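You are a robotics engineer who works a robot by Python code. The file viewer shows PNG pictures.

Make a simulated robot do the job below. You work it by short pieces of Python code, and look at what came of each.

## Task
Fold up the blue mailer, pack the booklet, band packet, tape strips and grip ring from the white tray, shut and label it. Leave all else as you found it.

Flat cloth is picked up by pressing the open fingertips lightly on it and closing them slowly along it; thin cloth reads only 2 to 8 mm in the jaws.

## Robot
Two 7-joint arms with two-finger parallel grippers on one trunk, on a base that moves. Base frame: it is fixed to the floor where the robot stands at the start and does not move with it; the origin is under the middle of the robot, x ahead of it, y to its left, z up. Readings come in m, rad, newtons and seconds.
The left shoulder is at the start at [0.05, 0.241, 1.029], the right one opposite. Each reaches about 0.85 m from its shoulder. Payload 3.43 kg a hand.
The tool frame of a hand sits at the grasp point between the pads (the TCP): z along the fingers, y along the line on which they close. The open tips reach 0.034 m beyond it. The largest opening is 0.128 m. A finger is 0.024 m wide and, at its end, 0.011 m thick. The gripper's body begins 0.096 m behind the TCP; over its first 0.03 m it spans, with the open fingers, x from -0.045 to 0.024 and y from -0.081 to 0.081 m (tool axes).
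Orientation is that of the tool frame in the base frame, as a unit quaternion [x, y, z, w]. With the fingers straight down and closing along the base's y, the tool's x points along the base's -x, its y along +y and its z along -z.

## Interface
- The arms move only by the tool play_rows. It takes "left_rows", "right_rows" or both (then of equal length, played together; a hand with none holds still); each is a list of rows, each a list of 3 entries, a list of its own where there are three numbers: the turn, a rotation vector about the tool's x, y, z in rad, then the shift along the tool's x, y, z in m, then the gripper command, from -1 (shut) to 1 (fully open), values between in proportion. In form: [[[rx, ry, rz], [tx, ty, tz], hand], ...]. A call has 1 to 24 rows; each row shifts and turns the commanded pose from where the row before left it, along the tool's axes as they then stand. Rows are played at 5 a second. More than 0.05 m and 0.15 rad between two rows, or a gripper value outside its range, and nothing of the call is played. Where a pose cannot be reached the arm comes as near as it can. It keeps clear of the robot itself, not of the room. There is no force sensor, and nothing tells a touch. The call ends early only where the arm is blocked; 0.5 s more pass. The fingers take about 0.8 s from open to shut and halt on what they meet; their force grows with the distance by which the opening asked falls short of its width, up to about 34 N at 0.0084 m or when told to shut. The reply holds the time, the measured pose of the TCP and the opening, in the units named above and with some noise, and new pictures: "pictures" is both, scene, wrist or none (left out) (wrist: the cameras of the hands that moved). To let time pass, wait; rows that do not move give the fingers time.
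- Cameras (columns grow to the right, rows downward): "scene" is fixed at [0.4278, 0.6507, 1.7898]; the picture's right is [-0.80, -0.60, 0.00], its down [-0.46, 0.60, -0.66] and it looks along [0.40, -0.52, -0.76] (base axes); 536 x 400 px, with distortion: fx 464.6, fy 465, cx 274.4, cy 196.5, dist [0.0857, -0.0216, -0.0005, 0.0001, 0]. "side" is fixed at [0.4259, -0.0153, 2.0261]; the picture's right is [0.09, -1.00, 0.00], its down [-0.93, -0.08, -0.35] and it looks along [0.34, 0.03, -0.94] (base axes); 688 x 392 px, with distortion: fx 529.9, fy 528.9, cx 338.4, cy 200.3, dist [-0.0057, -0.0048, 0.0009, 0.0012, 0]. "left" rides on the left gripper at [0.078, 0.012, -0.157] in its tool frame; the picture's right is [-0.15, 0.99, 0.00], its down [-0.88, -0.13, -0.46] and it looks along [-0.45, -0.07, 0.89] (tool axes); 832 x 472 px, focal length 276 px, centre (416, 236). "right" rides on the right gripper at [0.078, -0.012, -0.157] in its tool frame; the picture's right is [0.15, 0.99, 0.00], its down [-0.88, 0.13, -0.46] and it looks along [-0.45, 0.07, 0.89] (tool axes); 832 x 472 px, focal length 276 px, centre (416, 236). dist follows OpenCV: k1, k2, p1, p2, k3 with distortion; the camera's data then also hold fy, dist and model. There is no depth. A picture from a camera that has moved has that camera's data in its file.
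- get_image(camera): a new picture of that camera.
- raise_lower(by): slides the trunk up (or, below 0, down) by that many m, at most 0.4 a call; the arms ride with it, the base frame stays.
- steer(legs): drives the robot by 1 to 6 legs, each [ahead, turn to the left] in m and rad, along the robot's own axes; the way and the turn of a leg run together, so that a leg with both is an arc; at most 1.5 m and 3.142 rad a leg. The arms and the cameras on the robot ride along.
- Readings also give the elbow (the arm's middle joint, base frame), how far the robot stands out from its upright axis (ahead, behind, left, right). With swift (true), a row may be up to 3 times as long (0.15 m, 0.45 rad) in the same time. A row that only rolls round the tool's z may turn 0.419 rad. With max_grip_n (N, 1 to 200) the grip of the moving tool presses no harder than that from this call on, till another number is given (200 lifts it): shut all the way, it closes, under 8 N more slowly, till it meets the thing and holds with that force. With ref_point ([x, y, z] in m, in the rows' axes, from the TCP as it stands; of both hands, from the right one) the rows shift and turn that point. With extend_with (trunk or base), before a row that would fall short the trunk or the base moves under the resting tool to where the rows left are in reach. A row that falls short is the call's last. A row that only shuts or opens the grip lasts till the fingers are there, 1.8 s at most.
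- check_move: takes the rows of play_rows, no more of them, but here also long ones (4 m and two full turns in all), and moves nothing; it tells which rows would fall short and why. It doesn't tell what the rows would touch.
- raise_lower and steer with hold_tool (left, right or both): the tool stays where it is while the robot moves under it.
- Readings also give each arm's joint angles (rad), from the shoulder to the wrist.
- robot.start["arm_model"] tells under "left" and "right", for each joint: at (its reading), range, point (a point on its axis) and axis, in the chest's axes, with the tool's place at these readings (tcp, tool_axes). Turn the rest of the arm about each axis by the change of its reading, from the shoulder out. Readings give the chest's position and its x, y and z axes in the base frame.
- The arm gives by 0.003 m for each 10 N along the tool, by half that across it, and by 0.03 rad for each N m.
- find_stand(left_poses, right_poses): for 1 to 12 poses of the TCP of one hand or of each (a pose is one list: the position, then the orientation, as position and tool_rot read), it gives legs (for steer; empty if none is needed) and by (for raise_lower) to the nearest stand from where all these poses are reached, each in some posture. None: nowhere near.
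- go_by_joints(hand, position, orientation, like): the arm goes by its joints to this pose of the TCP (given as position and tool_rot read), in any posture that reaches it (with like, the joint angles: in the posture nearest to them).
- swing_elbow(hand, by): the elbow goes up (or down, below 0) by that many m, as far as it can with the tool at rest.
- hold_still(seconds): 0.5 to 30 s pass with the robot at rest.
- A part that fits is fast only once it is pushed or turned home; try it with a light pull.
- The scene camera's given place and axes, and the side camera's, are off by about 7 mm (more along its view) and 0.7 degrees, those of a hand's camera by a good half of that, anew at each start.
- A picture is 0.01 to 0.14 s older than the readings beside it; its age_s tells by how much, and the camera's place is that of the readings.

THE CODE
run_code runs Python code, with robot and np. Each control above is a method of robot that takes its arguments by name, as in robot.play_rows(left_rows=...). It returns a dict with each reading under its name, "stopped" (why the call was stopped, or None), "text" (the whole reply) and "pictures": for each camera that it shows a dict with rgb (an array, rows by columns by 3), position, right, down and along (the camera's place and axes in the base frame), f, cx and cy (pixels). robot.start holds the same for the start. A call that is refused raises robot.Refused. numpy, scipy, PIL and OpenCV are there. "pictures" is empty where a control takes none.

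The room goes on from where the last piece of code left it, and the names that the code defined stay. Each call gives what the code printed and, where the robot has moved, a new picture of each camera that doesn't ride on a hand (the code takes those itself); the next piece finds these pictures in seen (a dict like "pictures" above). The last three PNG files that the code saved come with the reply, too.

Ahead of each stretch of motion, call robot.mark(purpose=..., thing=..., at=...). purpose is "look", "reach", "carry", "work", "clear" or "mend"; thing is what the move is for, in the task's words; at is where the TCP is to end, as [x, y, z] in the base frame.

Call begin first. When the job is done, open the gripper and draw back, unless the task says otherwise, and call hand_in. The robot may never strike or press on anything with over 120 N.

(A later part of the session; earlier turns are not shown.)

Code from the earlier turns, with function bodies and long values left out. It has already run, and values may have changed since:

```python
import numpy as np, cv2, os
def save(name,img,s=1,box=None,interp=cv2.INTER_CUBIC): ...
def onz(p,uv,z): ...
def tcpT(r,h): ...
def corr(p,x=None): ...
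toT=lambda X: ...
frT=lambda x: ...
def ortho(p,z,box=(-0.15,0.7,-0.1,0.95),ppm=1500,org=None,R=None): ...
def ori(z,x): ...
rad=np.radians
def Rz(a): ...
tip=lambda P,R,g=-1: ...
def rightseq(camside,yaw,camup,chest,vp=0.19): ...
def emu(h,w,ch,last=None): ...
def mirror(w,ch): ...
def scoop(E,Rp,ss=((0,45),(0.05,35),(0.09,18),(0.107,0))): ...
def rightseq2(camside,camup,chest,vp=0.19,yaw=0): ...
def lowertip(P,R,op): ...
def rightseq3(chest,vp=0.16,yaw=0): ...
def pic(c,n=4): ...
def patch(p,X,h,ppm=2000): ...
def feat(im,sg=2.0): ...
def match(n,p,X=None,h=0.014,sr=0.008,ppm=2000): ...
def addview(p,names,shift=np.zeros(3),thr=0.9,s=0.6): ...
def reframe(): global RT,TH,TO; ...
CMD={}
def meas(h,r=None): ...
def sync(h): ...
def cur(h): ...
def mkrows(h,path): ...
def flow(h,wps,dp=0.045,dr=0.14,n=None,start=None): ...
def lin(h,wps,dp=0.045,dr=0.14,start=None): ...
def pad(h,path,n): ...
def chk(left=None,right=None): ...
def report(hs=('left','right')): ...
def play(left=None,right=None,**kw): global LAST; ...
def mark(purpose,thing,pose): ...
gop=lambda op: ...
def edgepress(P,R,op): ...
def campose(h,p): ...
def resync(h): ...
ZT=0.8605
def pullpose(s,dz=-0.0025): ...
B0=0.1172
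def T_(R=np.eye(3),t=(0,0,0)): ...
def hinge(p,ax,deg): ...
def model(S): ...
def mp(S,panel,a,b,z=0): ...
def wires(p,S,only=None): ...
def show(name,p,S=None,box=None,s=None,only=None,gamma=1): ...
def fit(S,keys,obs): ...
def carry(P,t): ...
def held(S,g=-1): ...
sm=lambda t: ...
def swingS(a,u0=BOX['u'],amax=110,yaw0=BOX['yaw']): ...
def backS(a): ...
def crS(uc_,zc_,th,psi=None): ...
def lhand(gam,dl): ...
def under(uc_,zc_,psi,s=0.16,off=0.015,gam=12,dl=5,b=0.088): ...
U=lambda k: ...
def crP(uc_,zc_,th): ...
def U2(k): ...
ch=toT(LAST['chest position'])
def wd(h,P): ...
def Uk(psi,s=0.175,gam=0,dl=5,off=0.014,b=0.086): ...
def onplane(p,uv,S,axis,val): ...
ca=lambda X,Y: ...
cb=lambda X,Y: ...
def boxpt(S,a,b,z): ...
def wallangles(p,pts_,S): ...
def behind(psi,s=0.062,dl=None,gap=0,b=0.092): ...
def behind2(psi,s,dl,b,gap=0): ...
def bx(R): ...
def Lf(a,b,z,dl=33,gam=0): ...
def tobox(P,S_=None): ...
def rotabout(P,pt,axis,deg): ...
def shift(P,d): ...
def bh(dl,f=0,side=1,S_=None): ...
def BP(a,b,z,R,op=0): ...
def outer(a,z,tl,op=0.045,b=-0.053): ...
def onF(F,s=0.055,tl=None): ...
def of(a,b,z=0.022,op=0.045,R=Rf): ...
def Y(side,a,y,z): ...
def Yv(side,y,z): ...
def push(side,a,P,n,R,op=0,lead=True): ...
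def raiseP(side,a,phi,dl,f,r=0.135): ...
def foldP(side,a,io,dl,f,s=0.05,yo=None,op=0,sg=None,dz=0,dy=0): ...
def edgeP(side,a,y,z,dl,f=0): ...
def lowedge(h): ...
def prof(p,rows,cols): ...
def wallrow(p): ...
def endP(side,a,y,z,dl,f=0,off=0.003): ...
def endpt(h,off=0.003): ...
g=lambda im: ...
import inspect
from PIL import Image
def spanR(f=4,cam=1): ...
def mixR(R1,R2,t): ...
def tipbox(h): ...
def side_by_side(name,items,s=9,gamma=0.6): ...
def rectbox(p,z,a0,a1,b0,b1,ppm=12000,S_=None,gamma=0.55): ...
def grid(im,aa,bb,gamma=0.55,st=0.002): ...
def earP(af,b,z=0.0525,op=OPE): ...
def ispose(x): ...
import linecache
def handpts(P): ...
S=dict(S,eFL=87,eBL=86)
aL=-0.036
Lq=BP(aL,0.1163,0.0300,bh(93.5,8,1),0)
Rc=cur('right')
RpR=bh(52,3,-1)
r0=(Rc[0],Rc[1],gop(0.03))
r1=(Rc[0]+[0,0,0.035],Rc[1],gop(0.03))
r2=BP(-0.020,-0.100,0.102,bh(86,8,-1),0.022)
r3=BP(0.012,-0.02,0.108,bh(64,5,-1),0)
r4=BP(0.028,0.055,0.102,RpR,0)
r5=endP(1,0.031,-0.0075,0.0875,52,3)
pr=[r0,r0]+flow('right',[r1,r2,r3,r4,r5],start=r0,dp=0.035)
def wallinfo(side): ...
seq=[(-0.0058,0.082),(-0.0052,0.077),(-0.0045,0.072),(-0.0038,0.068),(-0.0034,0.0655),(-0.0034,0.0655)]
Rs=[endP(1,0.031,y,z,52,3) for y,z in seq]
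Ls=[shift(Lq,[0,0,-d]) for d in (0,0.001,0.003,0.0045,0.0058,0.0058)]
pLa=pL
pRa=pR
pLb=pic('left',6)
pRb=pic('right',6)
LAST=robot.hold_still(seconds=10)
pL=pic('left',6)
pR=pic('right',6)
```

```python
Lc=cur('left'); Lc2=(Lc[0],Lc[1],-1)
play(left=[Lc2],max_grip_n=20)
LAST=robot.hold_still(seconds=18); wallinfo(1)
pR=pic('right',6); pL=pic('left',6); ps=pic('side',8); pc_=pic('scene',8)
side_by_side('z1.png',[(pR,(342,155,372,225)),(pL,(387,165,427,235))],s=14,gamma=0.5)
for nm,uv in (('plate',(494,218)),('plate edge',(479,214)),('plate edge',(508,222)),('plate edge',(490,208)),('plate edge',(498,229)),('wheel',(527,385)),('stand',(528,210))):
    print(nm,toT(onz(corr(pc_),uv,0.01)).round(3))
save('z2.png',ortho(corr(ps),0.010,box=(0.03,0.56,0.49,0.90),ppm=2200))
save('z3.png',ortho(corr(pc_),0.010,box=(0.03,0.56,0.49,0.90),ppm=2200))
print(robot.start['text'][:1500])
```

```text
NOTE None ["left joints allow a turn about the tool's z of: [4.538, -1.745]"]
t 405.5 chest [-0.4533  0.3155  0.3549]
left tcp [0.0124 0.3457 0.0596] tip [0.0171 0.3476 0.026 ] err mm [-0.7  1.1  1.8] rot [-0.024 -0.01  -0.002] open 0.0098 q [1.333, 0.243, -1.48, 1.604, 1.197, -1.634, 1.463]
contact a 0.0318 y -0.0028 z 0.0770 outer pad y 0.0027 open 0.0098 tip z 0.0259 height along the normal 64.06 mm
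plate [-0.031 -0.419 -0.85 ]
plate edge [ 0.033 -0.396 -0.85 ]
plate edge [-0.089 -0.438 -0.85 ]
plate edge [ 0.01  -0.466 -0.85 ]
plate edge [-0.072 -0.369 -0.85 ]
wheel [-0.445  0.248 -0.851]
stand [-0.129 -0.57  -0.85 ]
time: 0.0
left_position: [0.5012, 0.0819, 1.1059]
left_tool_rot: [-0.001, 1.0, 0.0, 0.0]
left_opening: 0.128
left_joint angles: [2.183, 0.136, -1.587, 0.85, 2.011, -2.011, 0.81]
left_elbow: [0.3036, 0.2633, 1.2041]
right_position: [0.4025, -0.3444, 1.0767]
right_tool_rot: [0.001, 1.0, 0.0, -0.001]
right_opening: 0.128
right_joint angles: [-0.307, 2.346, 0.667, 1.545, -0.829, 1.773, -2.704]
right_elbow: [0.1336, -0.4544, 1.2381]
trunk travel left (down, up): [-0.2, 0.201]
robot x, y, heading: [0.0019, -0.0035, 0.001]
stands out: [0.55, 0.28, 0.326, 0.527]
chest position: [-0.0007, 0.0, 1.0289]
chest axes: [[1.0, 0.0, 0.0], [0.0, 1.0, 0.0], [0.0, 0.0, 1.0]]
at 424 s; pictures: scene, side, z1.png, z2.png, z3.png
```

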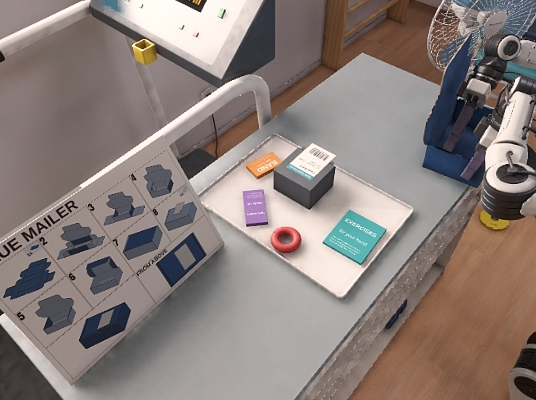

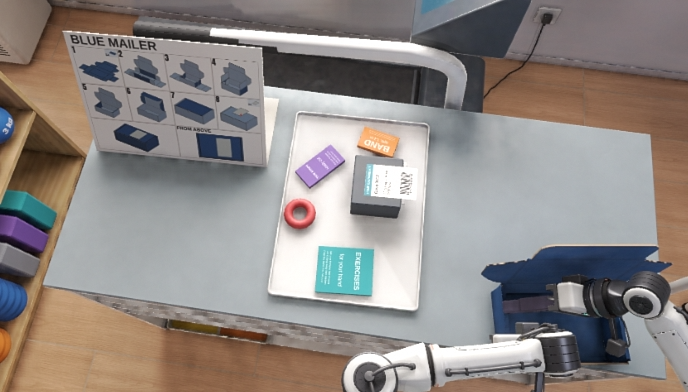

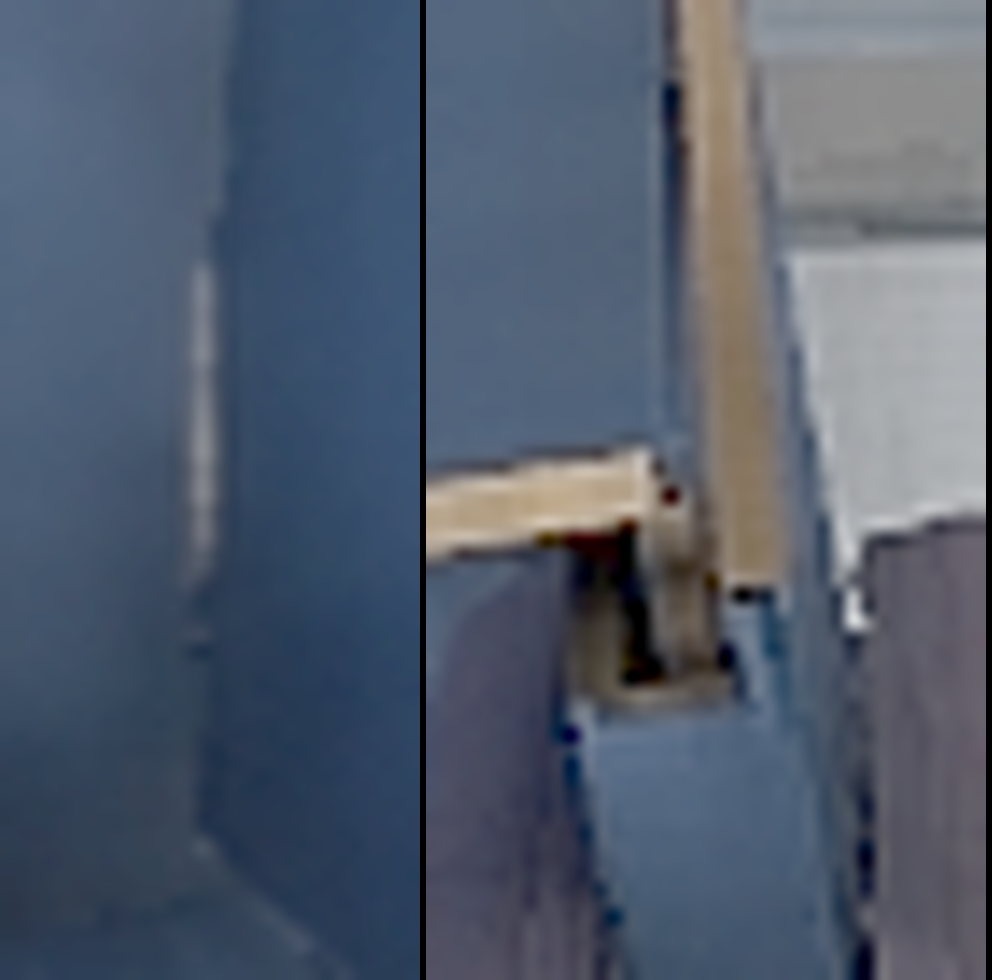

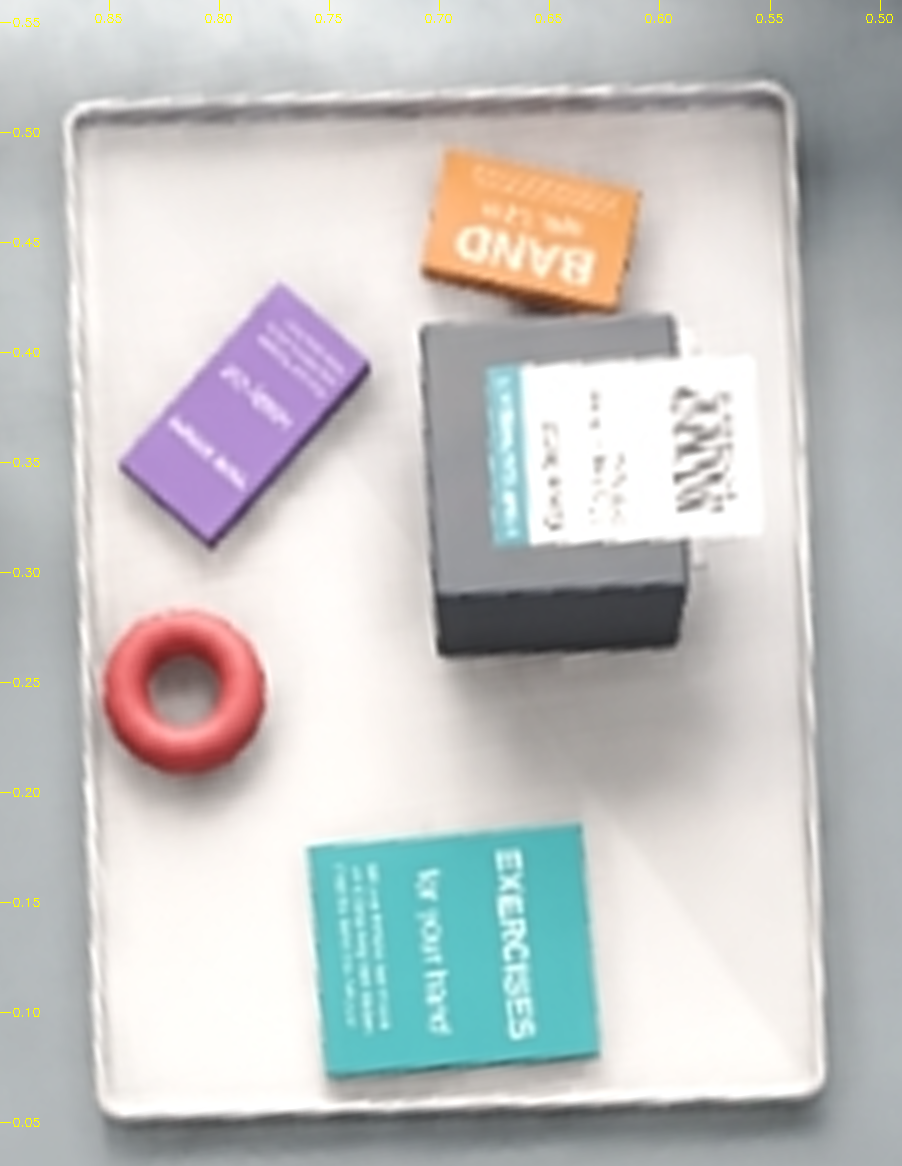

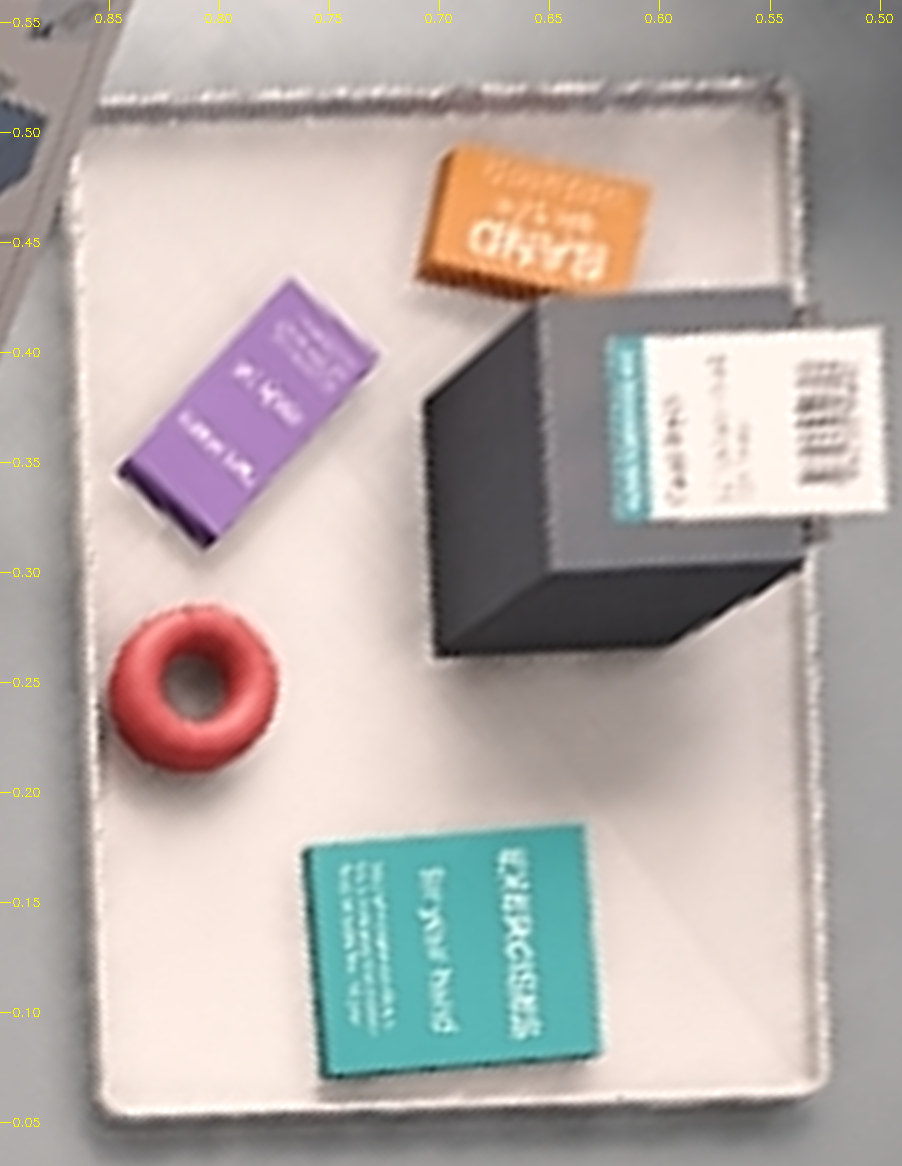

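```python
S0=dict(S)
Lm=meas('left'); tb=tobox(Lm[0]+0.034*Lm[1][:,2]); print(tb)
def inS(S_,fn):
    global S
    old=S; S=S_
    try: return fn()
    finally: S=old
S1=dict(S,u=0.170,v=0.320,yaw=1.2)
Sm=dict(S,u=0.120,v=0.279,yaw=4.8)
grip=lambda z,op=0:BP(-0.0365,0.1165,z,bh(91.8,8,1),op)
l0=grip(0.0265); l1=inS(dict(S,u=S['u']+0.006,v=S['v']+0.005),lambda:grip(0.032)); l2=inS(Sm,lambda:grip(0.034)); l3=inS(dict(S1,u=0.165,v=0.316),lambda:grip(0.031)); l4=inS(S1,lambda:grip(0.0265))
l5=inS(S1,lambda:grip(0.0268,0.03))
r0=endP(1,0.031,-0.005,0.080,52,3); r1=BP(0.022,0.075,0.110,bh(54,4,-1),0)
Rpark=Rz(rad(1.2))@ori([np.sin(rad(5)),0,-np.cos(rad(5))],[-1,0,0])
r2=tip([0.02,0.18,0.16],mixR(bh(54,4,-1),Rpark,0.5),gop(0.01)); r3=tip([-0.08,0.05,0.21],Rpark,gop(0.03))
pr=[r0]+flow('right',[r1,r2,r3],start=r0,dp=0.04)
pl=[shift(l0,[0,0,-0.001]),l0,l0]+flow('left',[l1,l2,l3,l4],start=l0,dp=0.02)+[l4,l5,l5]
print(len(pl),len(pr),wd('right',r3))
if chk(left=pl,right=pr):
    mark('carry','blue mailer',l4)
    play(left=pl,right=pr)
S=S1
pL=pic('left',6); ps=pic('side',6); pc_=pic('scene',4)
z1=show('z1.png',pL,None,(120,100,560,330),gamma=0.7)
z3=show('z3.png',ps,dict(S,oL=90,sL=90,iL=90,eFL=90,eBL=90),(420,170,660,350),gamma=0.8)
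side_by_side('z2.png',[(pL,(385,170,440,235))],s=14)
```

```text
[-0.0361  0.1168  0.0259]
14 11 0.3181570106149931
check(14 rows): every row is in reach
NOTE None ["left joints allow a turn about the tool's z of: [3.84, -2.793]", "right joints allow a turn about the tool's z of: [1.92, -4.014]"]
t 426.9 chest [-0.4501  0.3155  0.3569]
left tcp [0.1264 0.4353 0.0572] tip [0.131  0.4366 0.0235] err mm [-0.   0.8 -3.3] rot [ 0.004  0.002 -0.006] open 0.0301 q [1.375, 0.323, -1.461, 1.229, 1.25, -1.494, 0.897]
right tcp [-0.0834  0.0477  0.2425] tip [-0.0808  0.0476  0.2086] err mm [-0.5 -2.2 -1.4] rot [-0.005  0.009  0.001] open 0.03 q [1.553, 1.126, -1.103, 2.178, 1.756, -1.908, 1.073]
at 427 s; pictures: scene, side, z1.png, z3.png, z2.png
```

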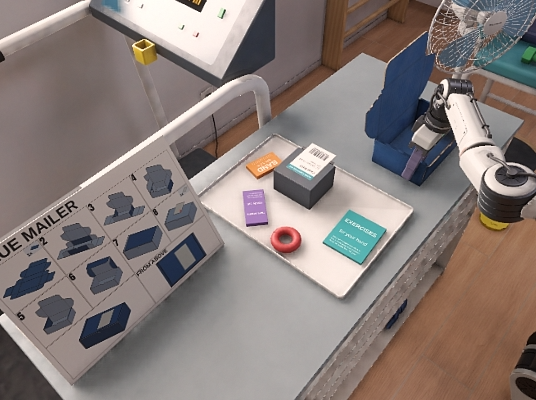

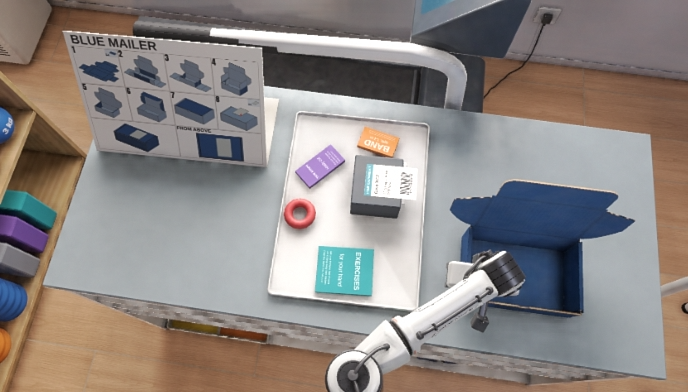

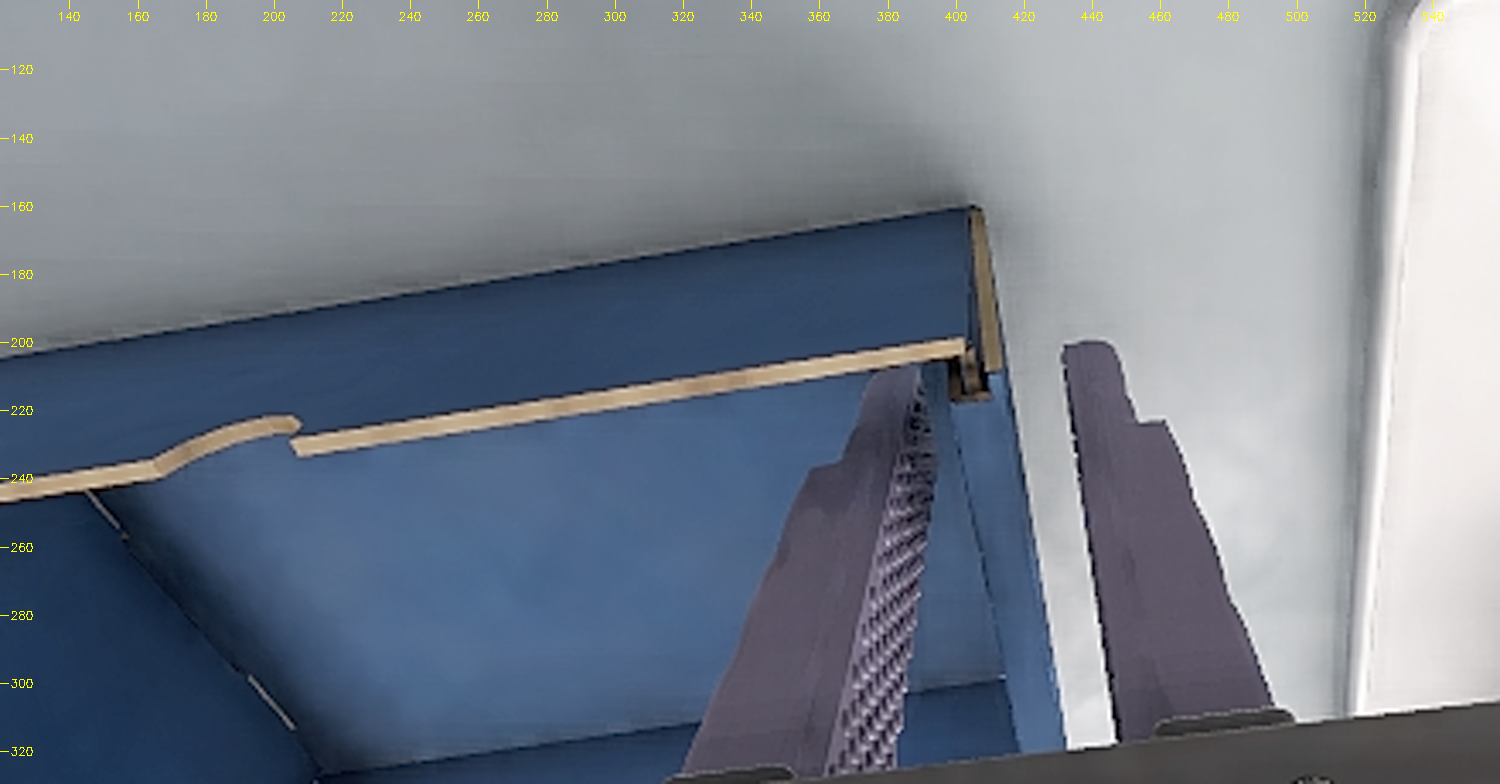

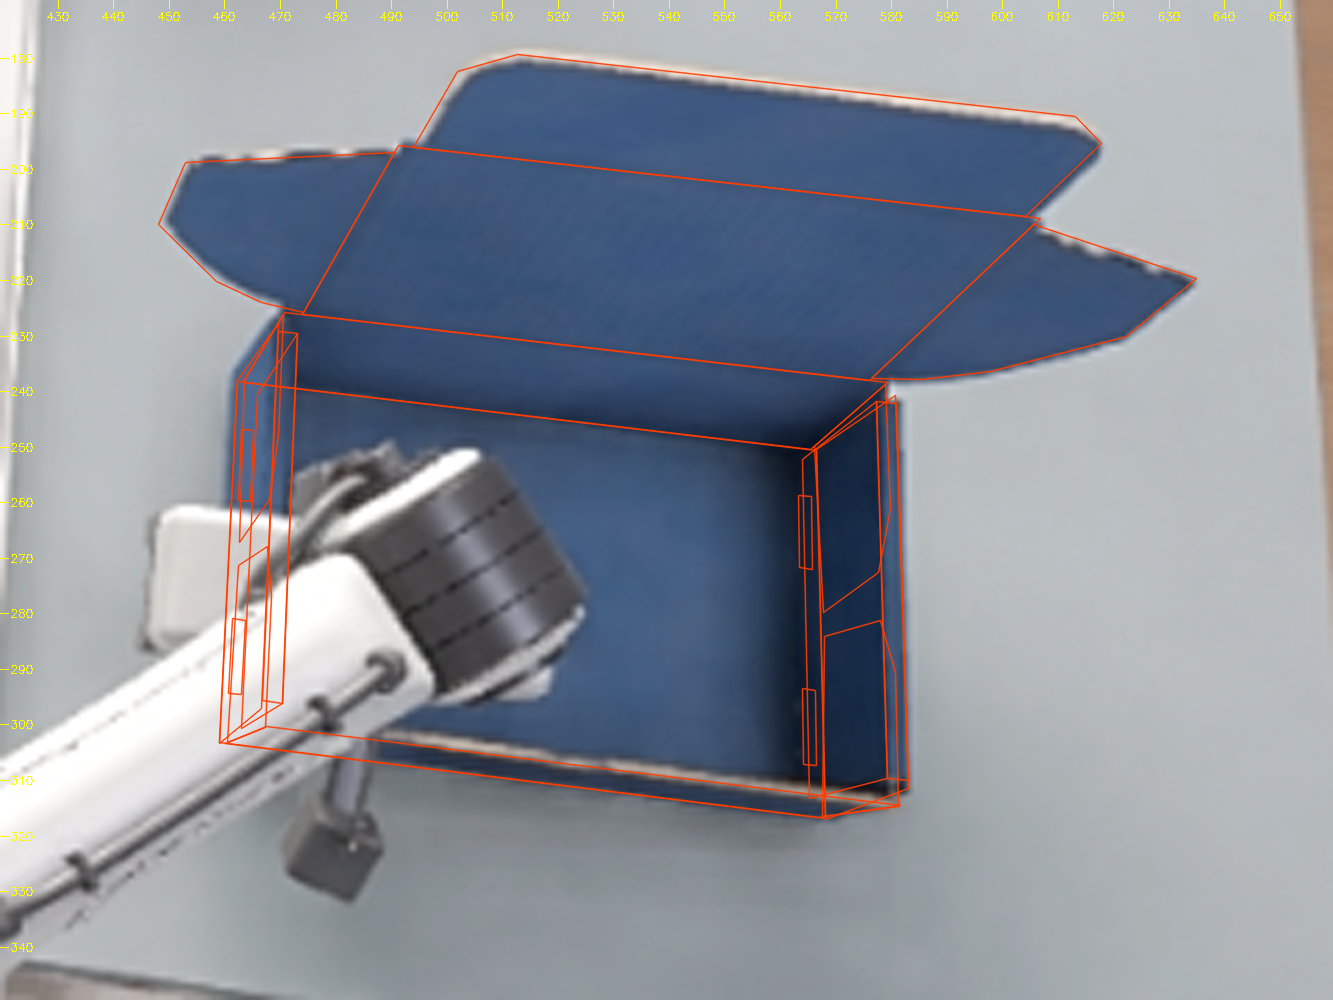

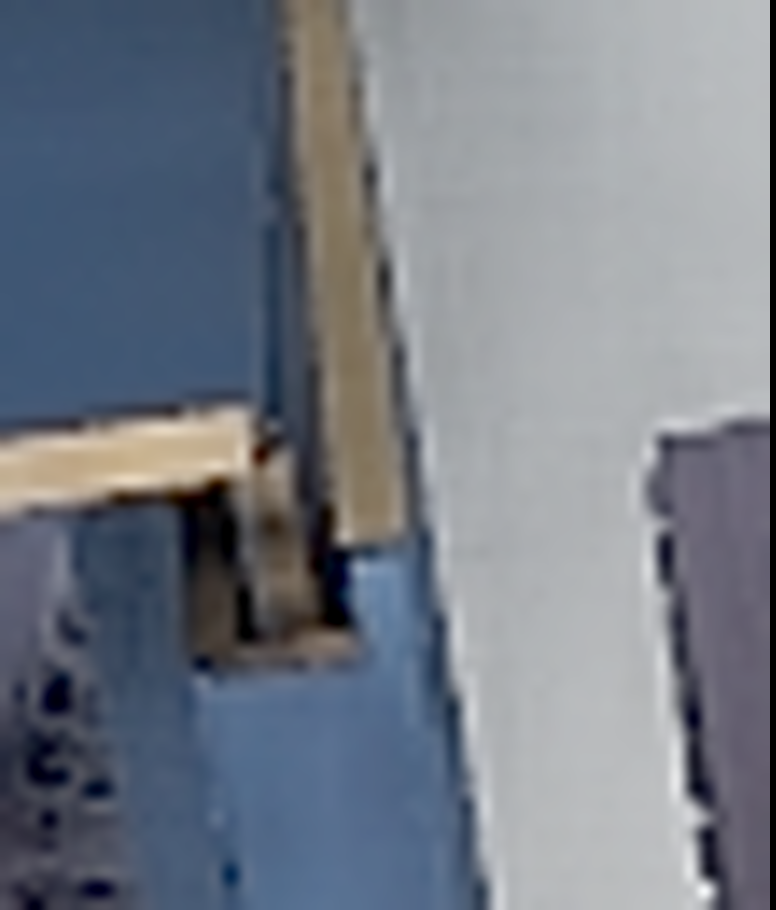

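```python
S=dict(S,oL=90,sL=90,iL=90,eFL=90,eBL=90,F=85.5,B=85.5)
def vR(azx,lean=0,azl=None):
    "hand pointing down, camera toward azimuth azx; the wrist leans by lean toward azimuth azl (default: the camera's side)"
    azl=azx if azl is None else azl
    d=np.array([np.cos(rad(azl)),np.sin(rad(azl)),0]); z=-np.sin(rad(lean))*d+[0,0,-np.cos(rad(lean))]
    return ori(z,[np.cos(rad(azx)),np.sin(rad(azx)),0])
DRV=0.205
Rbk=vR(94.2)
Lc=cur('left')
w1=shift(Lc,[0,0,0.04]); w2=tip([0.118,0.452,0.110],mixR(Lc[1],Rbk,0.1),gop(0.04))
w3=tip([0.129-DRV,0.690,0.13],Rbk,gop(0.116))
pl=flow('left',[w1,w2,w3],dp=0.045)
print(len(pl),wd('left',w3))
if chk(left=pl):
    mark('reach','booklet',w3)
    play(left=pl)
print(LAST['text'])
```

```text
12 0.3578548683517786
check(12 rows): every row is in reach
NOTE None ["left joints allow a turn about the tool's z of: [2.094, -3.84]"]
t 429.8 chest [-0.4498  0.315   0.3611]
left tcp [-0.0769  0.687   0.1634] tip [-0.0768  0.6871  0.1294] err mm [-0.9 -3.  -0.6] rot [ 0.003 -0.003 -0.001] open 0.1162 q [1.401, 1.333, -1.25, 2.033, 1.6, -1.726, -0.826]
time: 429.8
left_position: [0.4889, 0.0094, 1.0239]
left_tool_rot: [0.704, 0.711, 0.002, 0.0]
left_opening: 0.1162
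left_joint angles: [1.401, 1.333, -1.25, 2.033, 1.6, -1.726, -0.826]
left_elbow: [0.2548, 0.1923, 1.2125]
right_position: [0.4425, -0.6283, 1.1028]
right_tool_rot: [0.02, 0.999, -0.002, 0.039]
right_opening: 0.03
right_joint angles: [1.559, 1.133, -1.121, 2.183, 1.752, -1.894, 1.072]
right_elbow: [0.2689, -0.861, 1.2269]
left joints allow a turn about the tool's z of: [2.094, -3.84]
trunk travel left (down, up): [-0.387, 0.014]
robot x, y, heading: [0.0944, -0.3416, -0.038]
stands out: [0.458, 0.28, 0.603, 0.582]
chest position: [0.0936, -0.3387, 1.2216]
chest axes: [[0.9992, -0.041, -0.0001], [0.041, 0.9992, 0.0002], [0.0001, -0.0002, 1.0]]
at 430 s; pictures: scene, side
```

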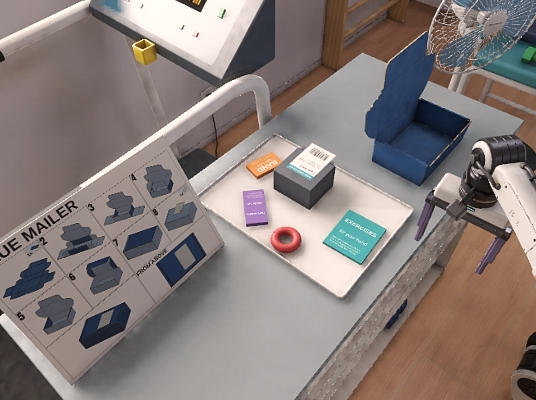

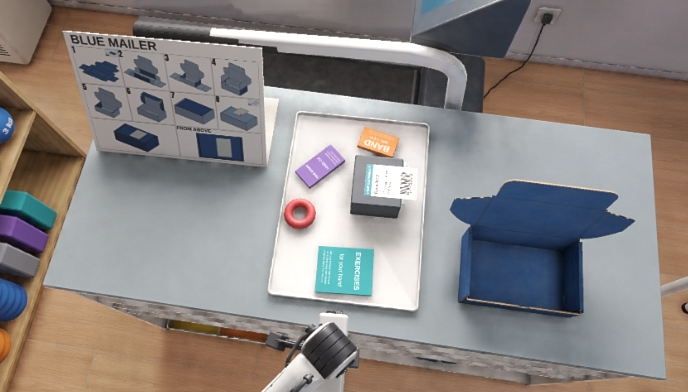

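```python
pL=pic('left',3); pR=pic('right',3)
show('z1.png',pL,None,gamma=0.8); show('z2.png',pR,None,gamma=0.8)
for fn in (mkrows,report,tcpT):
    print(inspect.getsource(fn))
print(ch)
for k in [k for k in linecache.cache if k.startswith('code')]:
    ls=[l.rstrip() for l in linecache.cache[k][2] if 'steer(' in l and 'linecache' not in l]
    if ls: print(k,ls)
```

```text
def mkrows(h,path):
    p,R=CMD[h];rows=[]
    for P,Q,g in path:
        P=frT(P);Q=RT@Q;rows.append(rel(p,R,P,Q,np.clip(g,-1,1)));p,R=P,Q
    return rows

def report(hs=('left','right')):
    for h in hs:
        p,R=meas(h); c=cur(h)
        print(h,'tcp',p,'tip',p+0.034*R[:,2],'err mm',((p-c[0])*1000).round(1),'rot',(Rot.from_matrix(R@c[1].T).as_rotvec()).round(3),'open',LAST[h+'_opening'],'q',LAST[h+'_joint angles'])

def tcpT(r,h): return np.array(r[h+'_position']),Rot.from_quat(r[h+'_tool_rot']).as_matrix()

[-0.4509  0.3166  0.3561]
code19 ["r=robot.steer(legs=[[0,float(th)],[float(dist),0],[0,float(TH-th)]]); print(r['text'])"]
at 430 s; pictures: z1.png, z2.png
```

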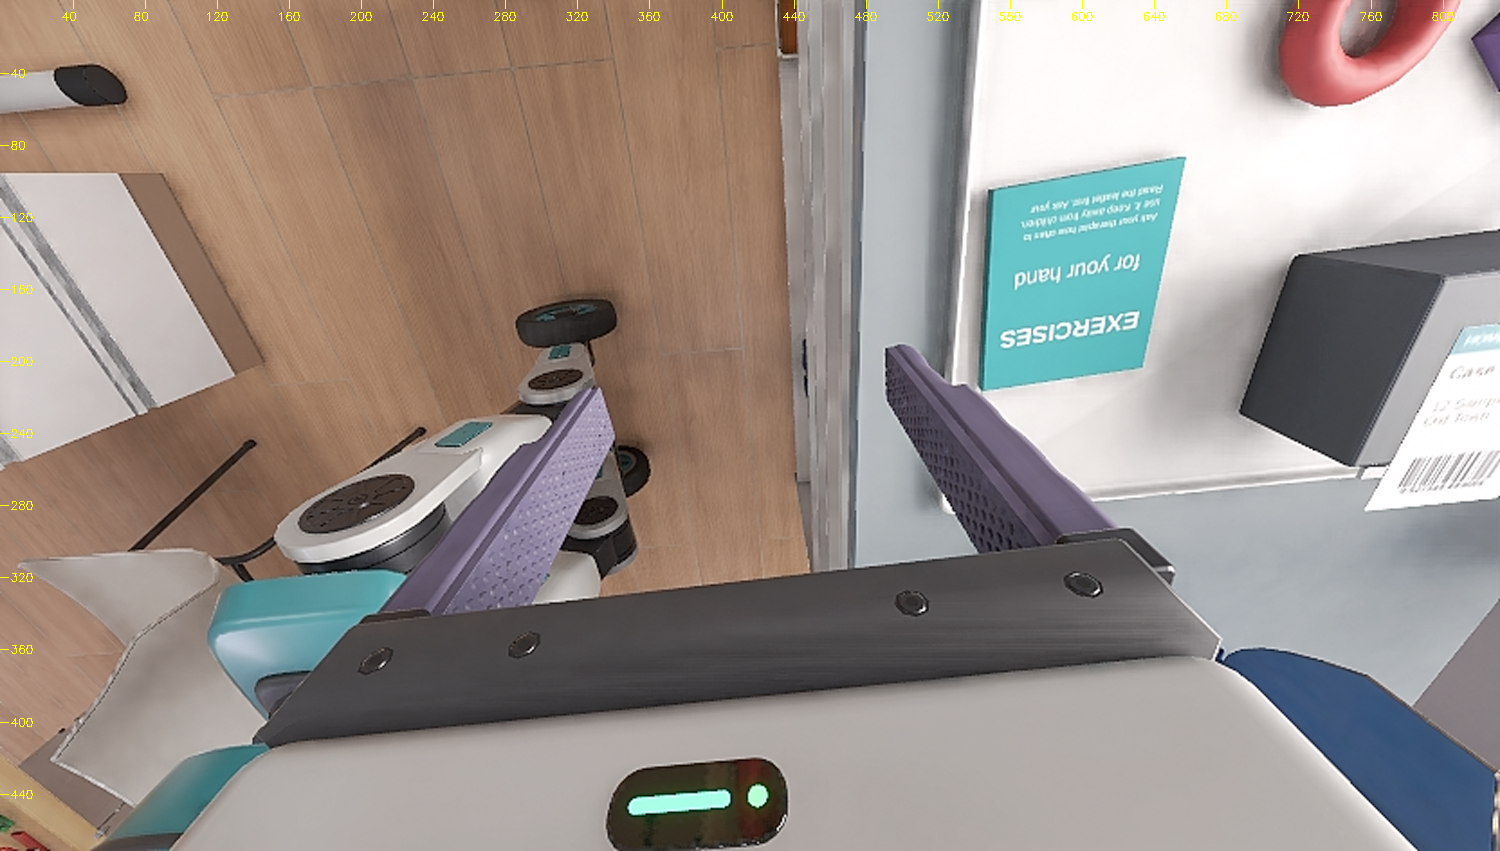

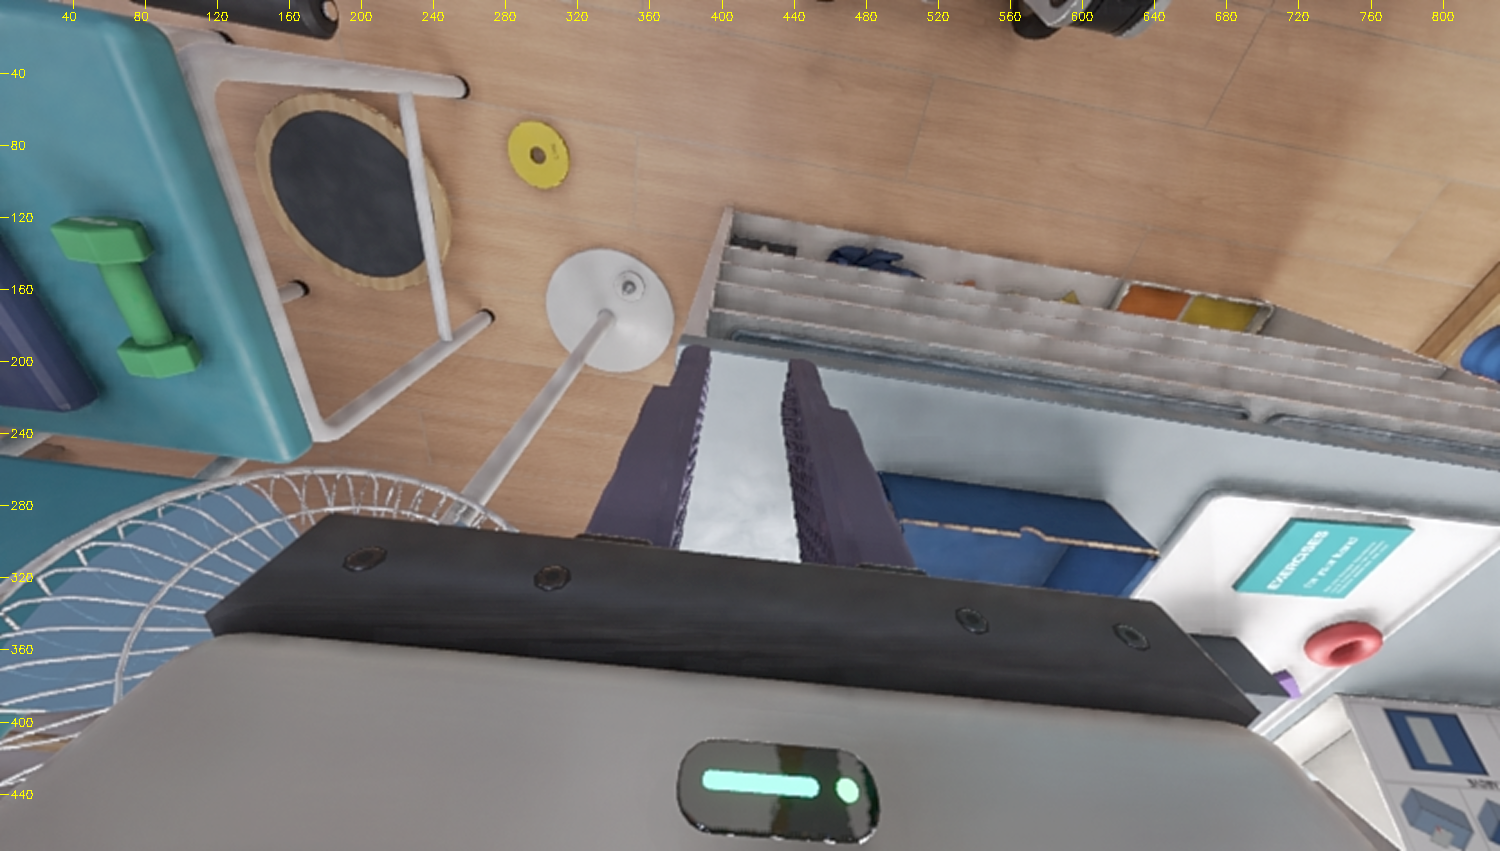

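```python
robot.mark(purpose='reach',thing='booklet',at=frT([0.125,0.694,0.164]).round(3).tolist())
r=robot.steer(legs=[[0.2,0]]); LAST=r; print(r['text'])
for h in ('left','right'): CMD[h]=tcpT(r,h)
ch=toT(r['chest position']); print(ch); report()
pL=pic('left',6); ps=pic('side',4)
z1=show('z1.png',pL,None,(200,0,680,330),gamma=1)
save('z2.png',ortho(corr(pL),0.011,box=(0.03,0.22,0.60,0.80),ppm=5000))
```

```text
time: 435.8
left_position: [0.6623, 0.0047, 1.024]
left_tool_rot: [0.701, 0.713, 0.002, -0.001]
left_opening: 0.1162
left_joint angles: [1.403, 1.33, -1.25, 2.033, 1.6, -1.731, -0.82]
left_elbow: [0.426, 0.1833, 1.212]
right_position: [0.6188, -0.634, 1.1022]
right_tool_rot: [0.019, 0.999, -0.004, 0.041]
right_opening: 0.03
right_joint angles: [1.559, 1.133, -1.121, 2.183, 1.752, -1.894, 1.072]
right_elbow: [0.4455, -0.8651, 1.2284]
trunk travel left (down, up): [-0.392, 0.009]
robot x, y, heading: [0.2654, -0.3495, -0.041]
stands out: [0.458, 0.28, 0.603, 0.582]
chest position: [0.2665, -0.3446, 1.221]
chest axes: [[0.9993, -0.0362, 0.0], [0.0362, 0.9993, 0.0], [0.0, 0.0, 1.0]]
stopped in leg 1: the robot was blocked (the scanner: something stands in the base's way); the commanded pose is now the measured one
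[-0.2768  0.3198  0.3605]
left tcp [0.0965 0.6931 0.1635] tip [0.0965 0.6932 0.1295] err mm [0. 0. 0.] rot [0. 0. 0.] open 0.1162 q [1.403, 1.33, -1.25, 2.033, 1.6, -1.731, -0.82]
right tcp [0.0928 0.0529 0.2417] tip [0.0956 0.0527 0.2078] err mm [0. 0. 0.] rot [0. 0. 0.] open 0.03 q [1.559, 1.133, -1.121, 2.183, 1.752, -1.894, 1.072]
at 436 s; pictures: scene, side, z1.png, z2.png
```

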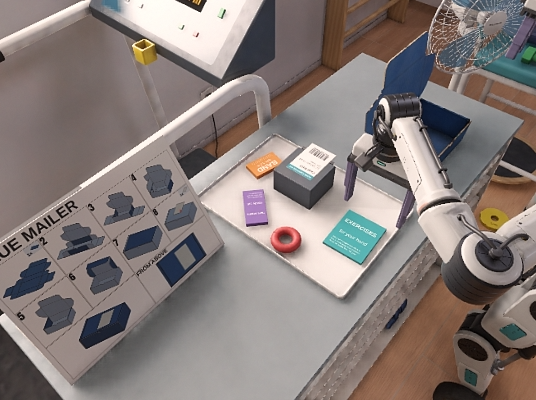

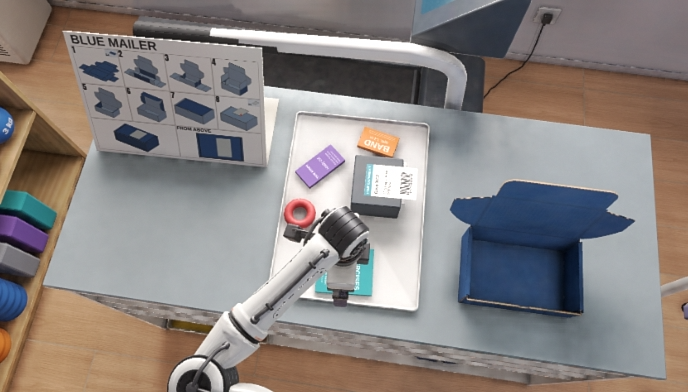

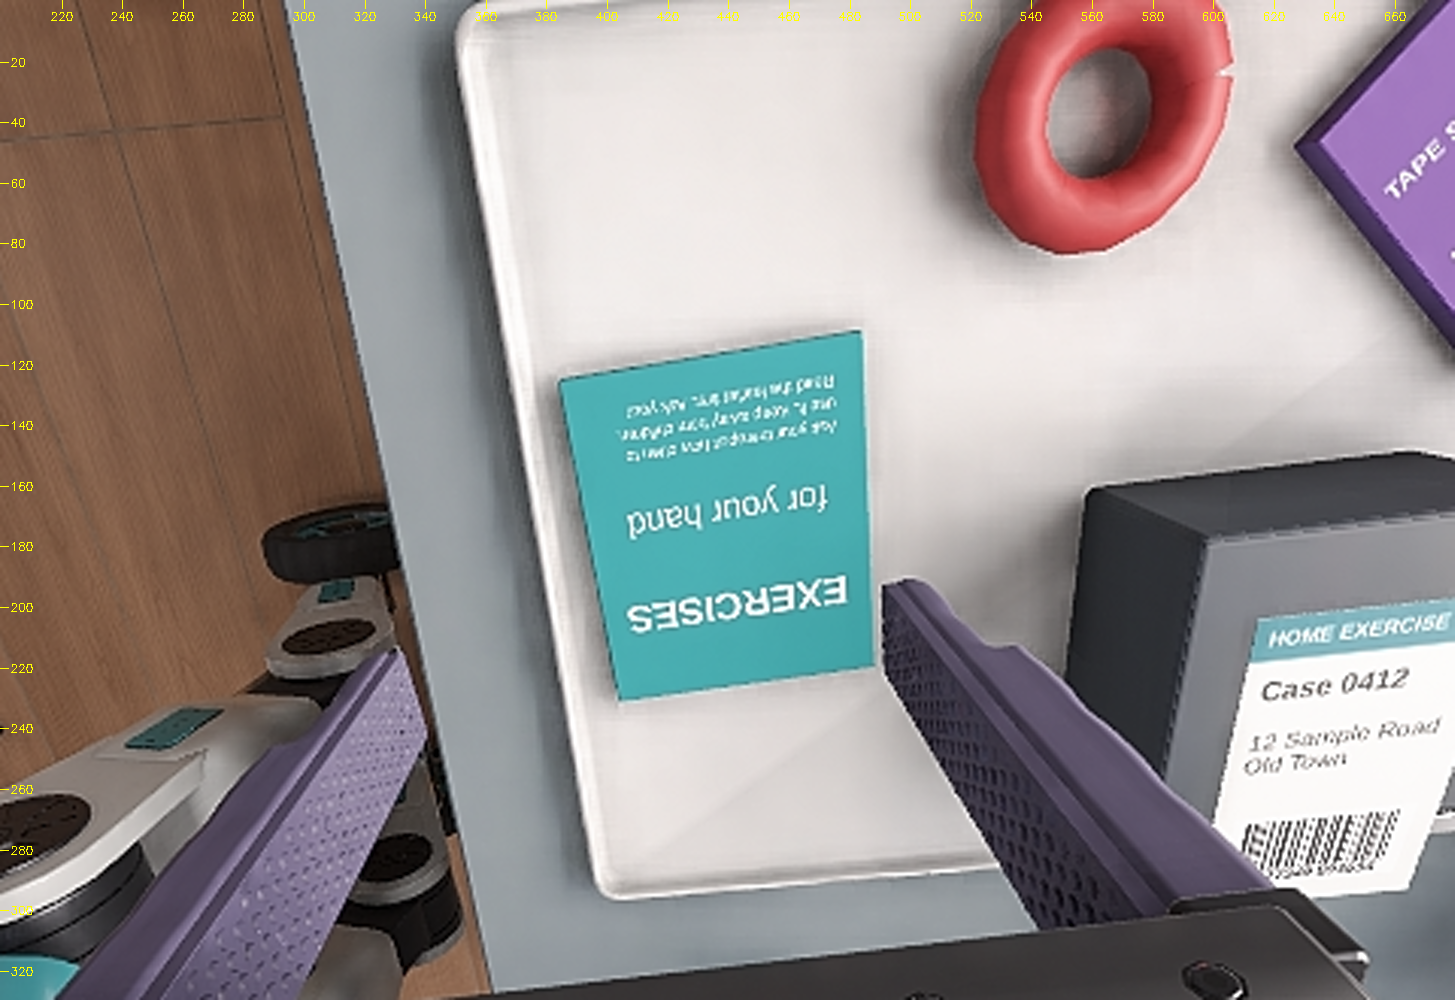

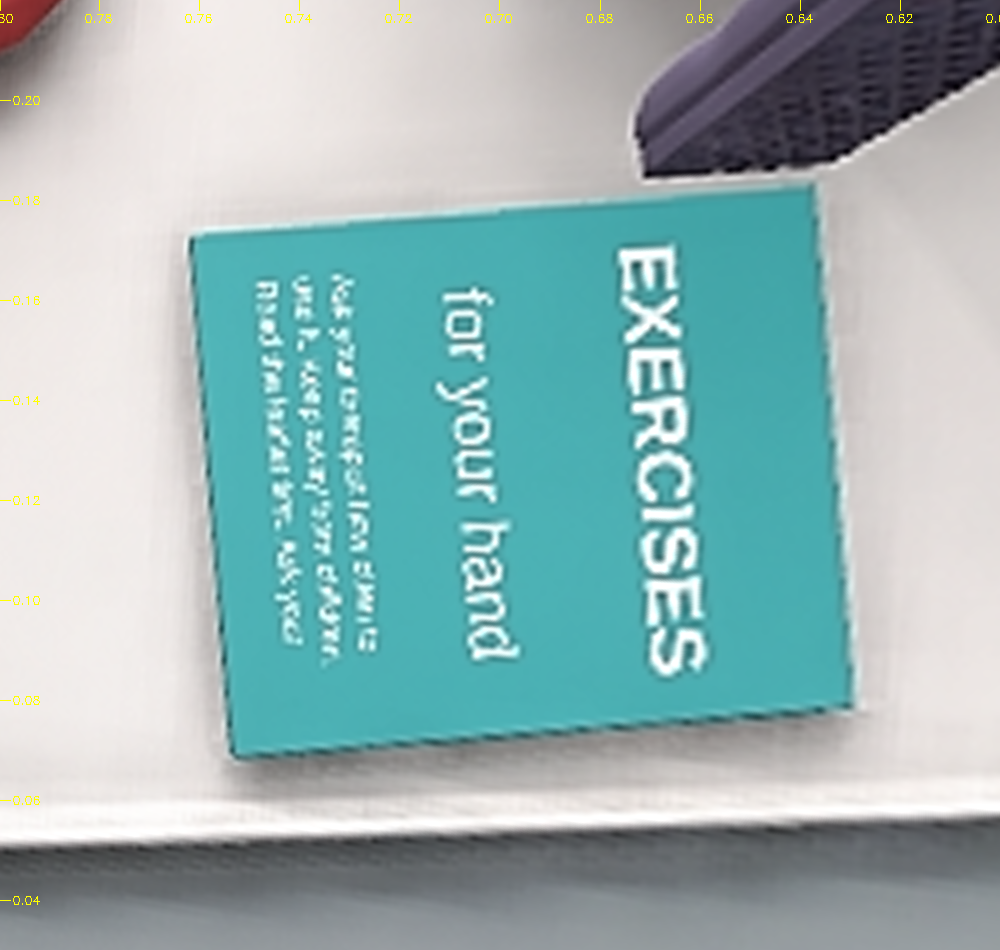

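```python
pLa=pL
cs=np.array([toT(onz(corr(pL),uv,ZT+0.0105)) for uv in ((384.5,125.5),(403.8,230.5),(488,219),(484,108.8))]); print(cs.round(4))
cb=cs.mean(0); dl_=(cs[0]-cs[1]+cs[3]-cs[2])/2; dw=(cs[3]-cs[0]+cs[2]-cs[1])/2
az=np.degrees(np.arctan2(dl_[1],dl_[0]))-90; print(cb,az,np.degrees(np.arctan2(dw[1],dw[0])),np.linalg.norm(dl_),np.linalg.norm(dw))
Rbk=vR(90+az); ex=np.array([np.cos(rad(az)),np.sin(rad(az)),0])
G0=np.r_[cb[:2],0]+0.003*ex+[0,-0.002,0]
pre=tip(G0+[0,0,0.026],Rbk,gop(0.1162))
mark('reach','booklet',pre)
play(left=flow('left',[tip(G0+[-0.004,0,0.07],Rbk,gop(0.1162)),pre],dp=0.03))
pL=pic('left',8)
z1=show('z1.png',pL,None,(290,60,560,300),gamma=1.3)
save('z2.png',ortho(corr(pL),0.0105,box=(0.04,0.20,0.62,0.78),ppm=6500))
```

```text
[[0.0692 0.7532 0.0105]
 [0.0784 0.6296 0.0105]
 [0.1832 0.6374 0.0105]
 [0.1731 0.7619 0.0105]]
[0.126  0.6955 0.0105] 4.46279315507627 4.515444132956307 0.12435923982317466 0.10470587891805423
NOTE None ["left joints allow a turn about the tool's z of: [2.094, -3.84]"]
t 437.1 chest [-0.2768  0.3197  0.3606]
left tcp [0.1292 0.6935 0.0601] tip [0.1292 0.6936 0.0261] err mm [ 0.2 -0.3  0.1] rot [ 0.004 -0.001  0.001] open 0.1162 q [1.21, 1.236, -1.346, 1.892, 1.417, -1.497, -0.869]
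at 437 s; pictures: scene, side, z1.png, z2.png
```

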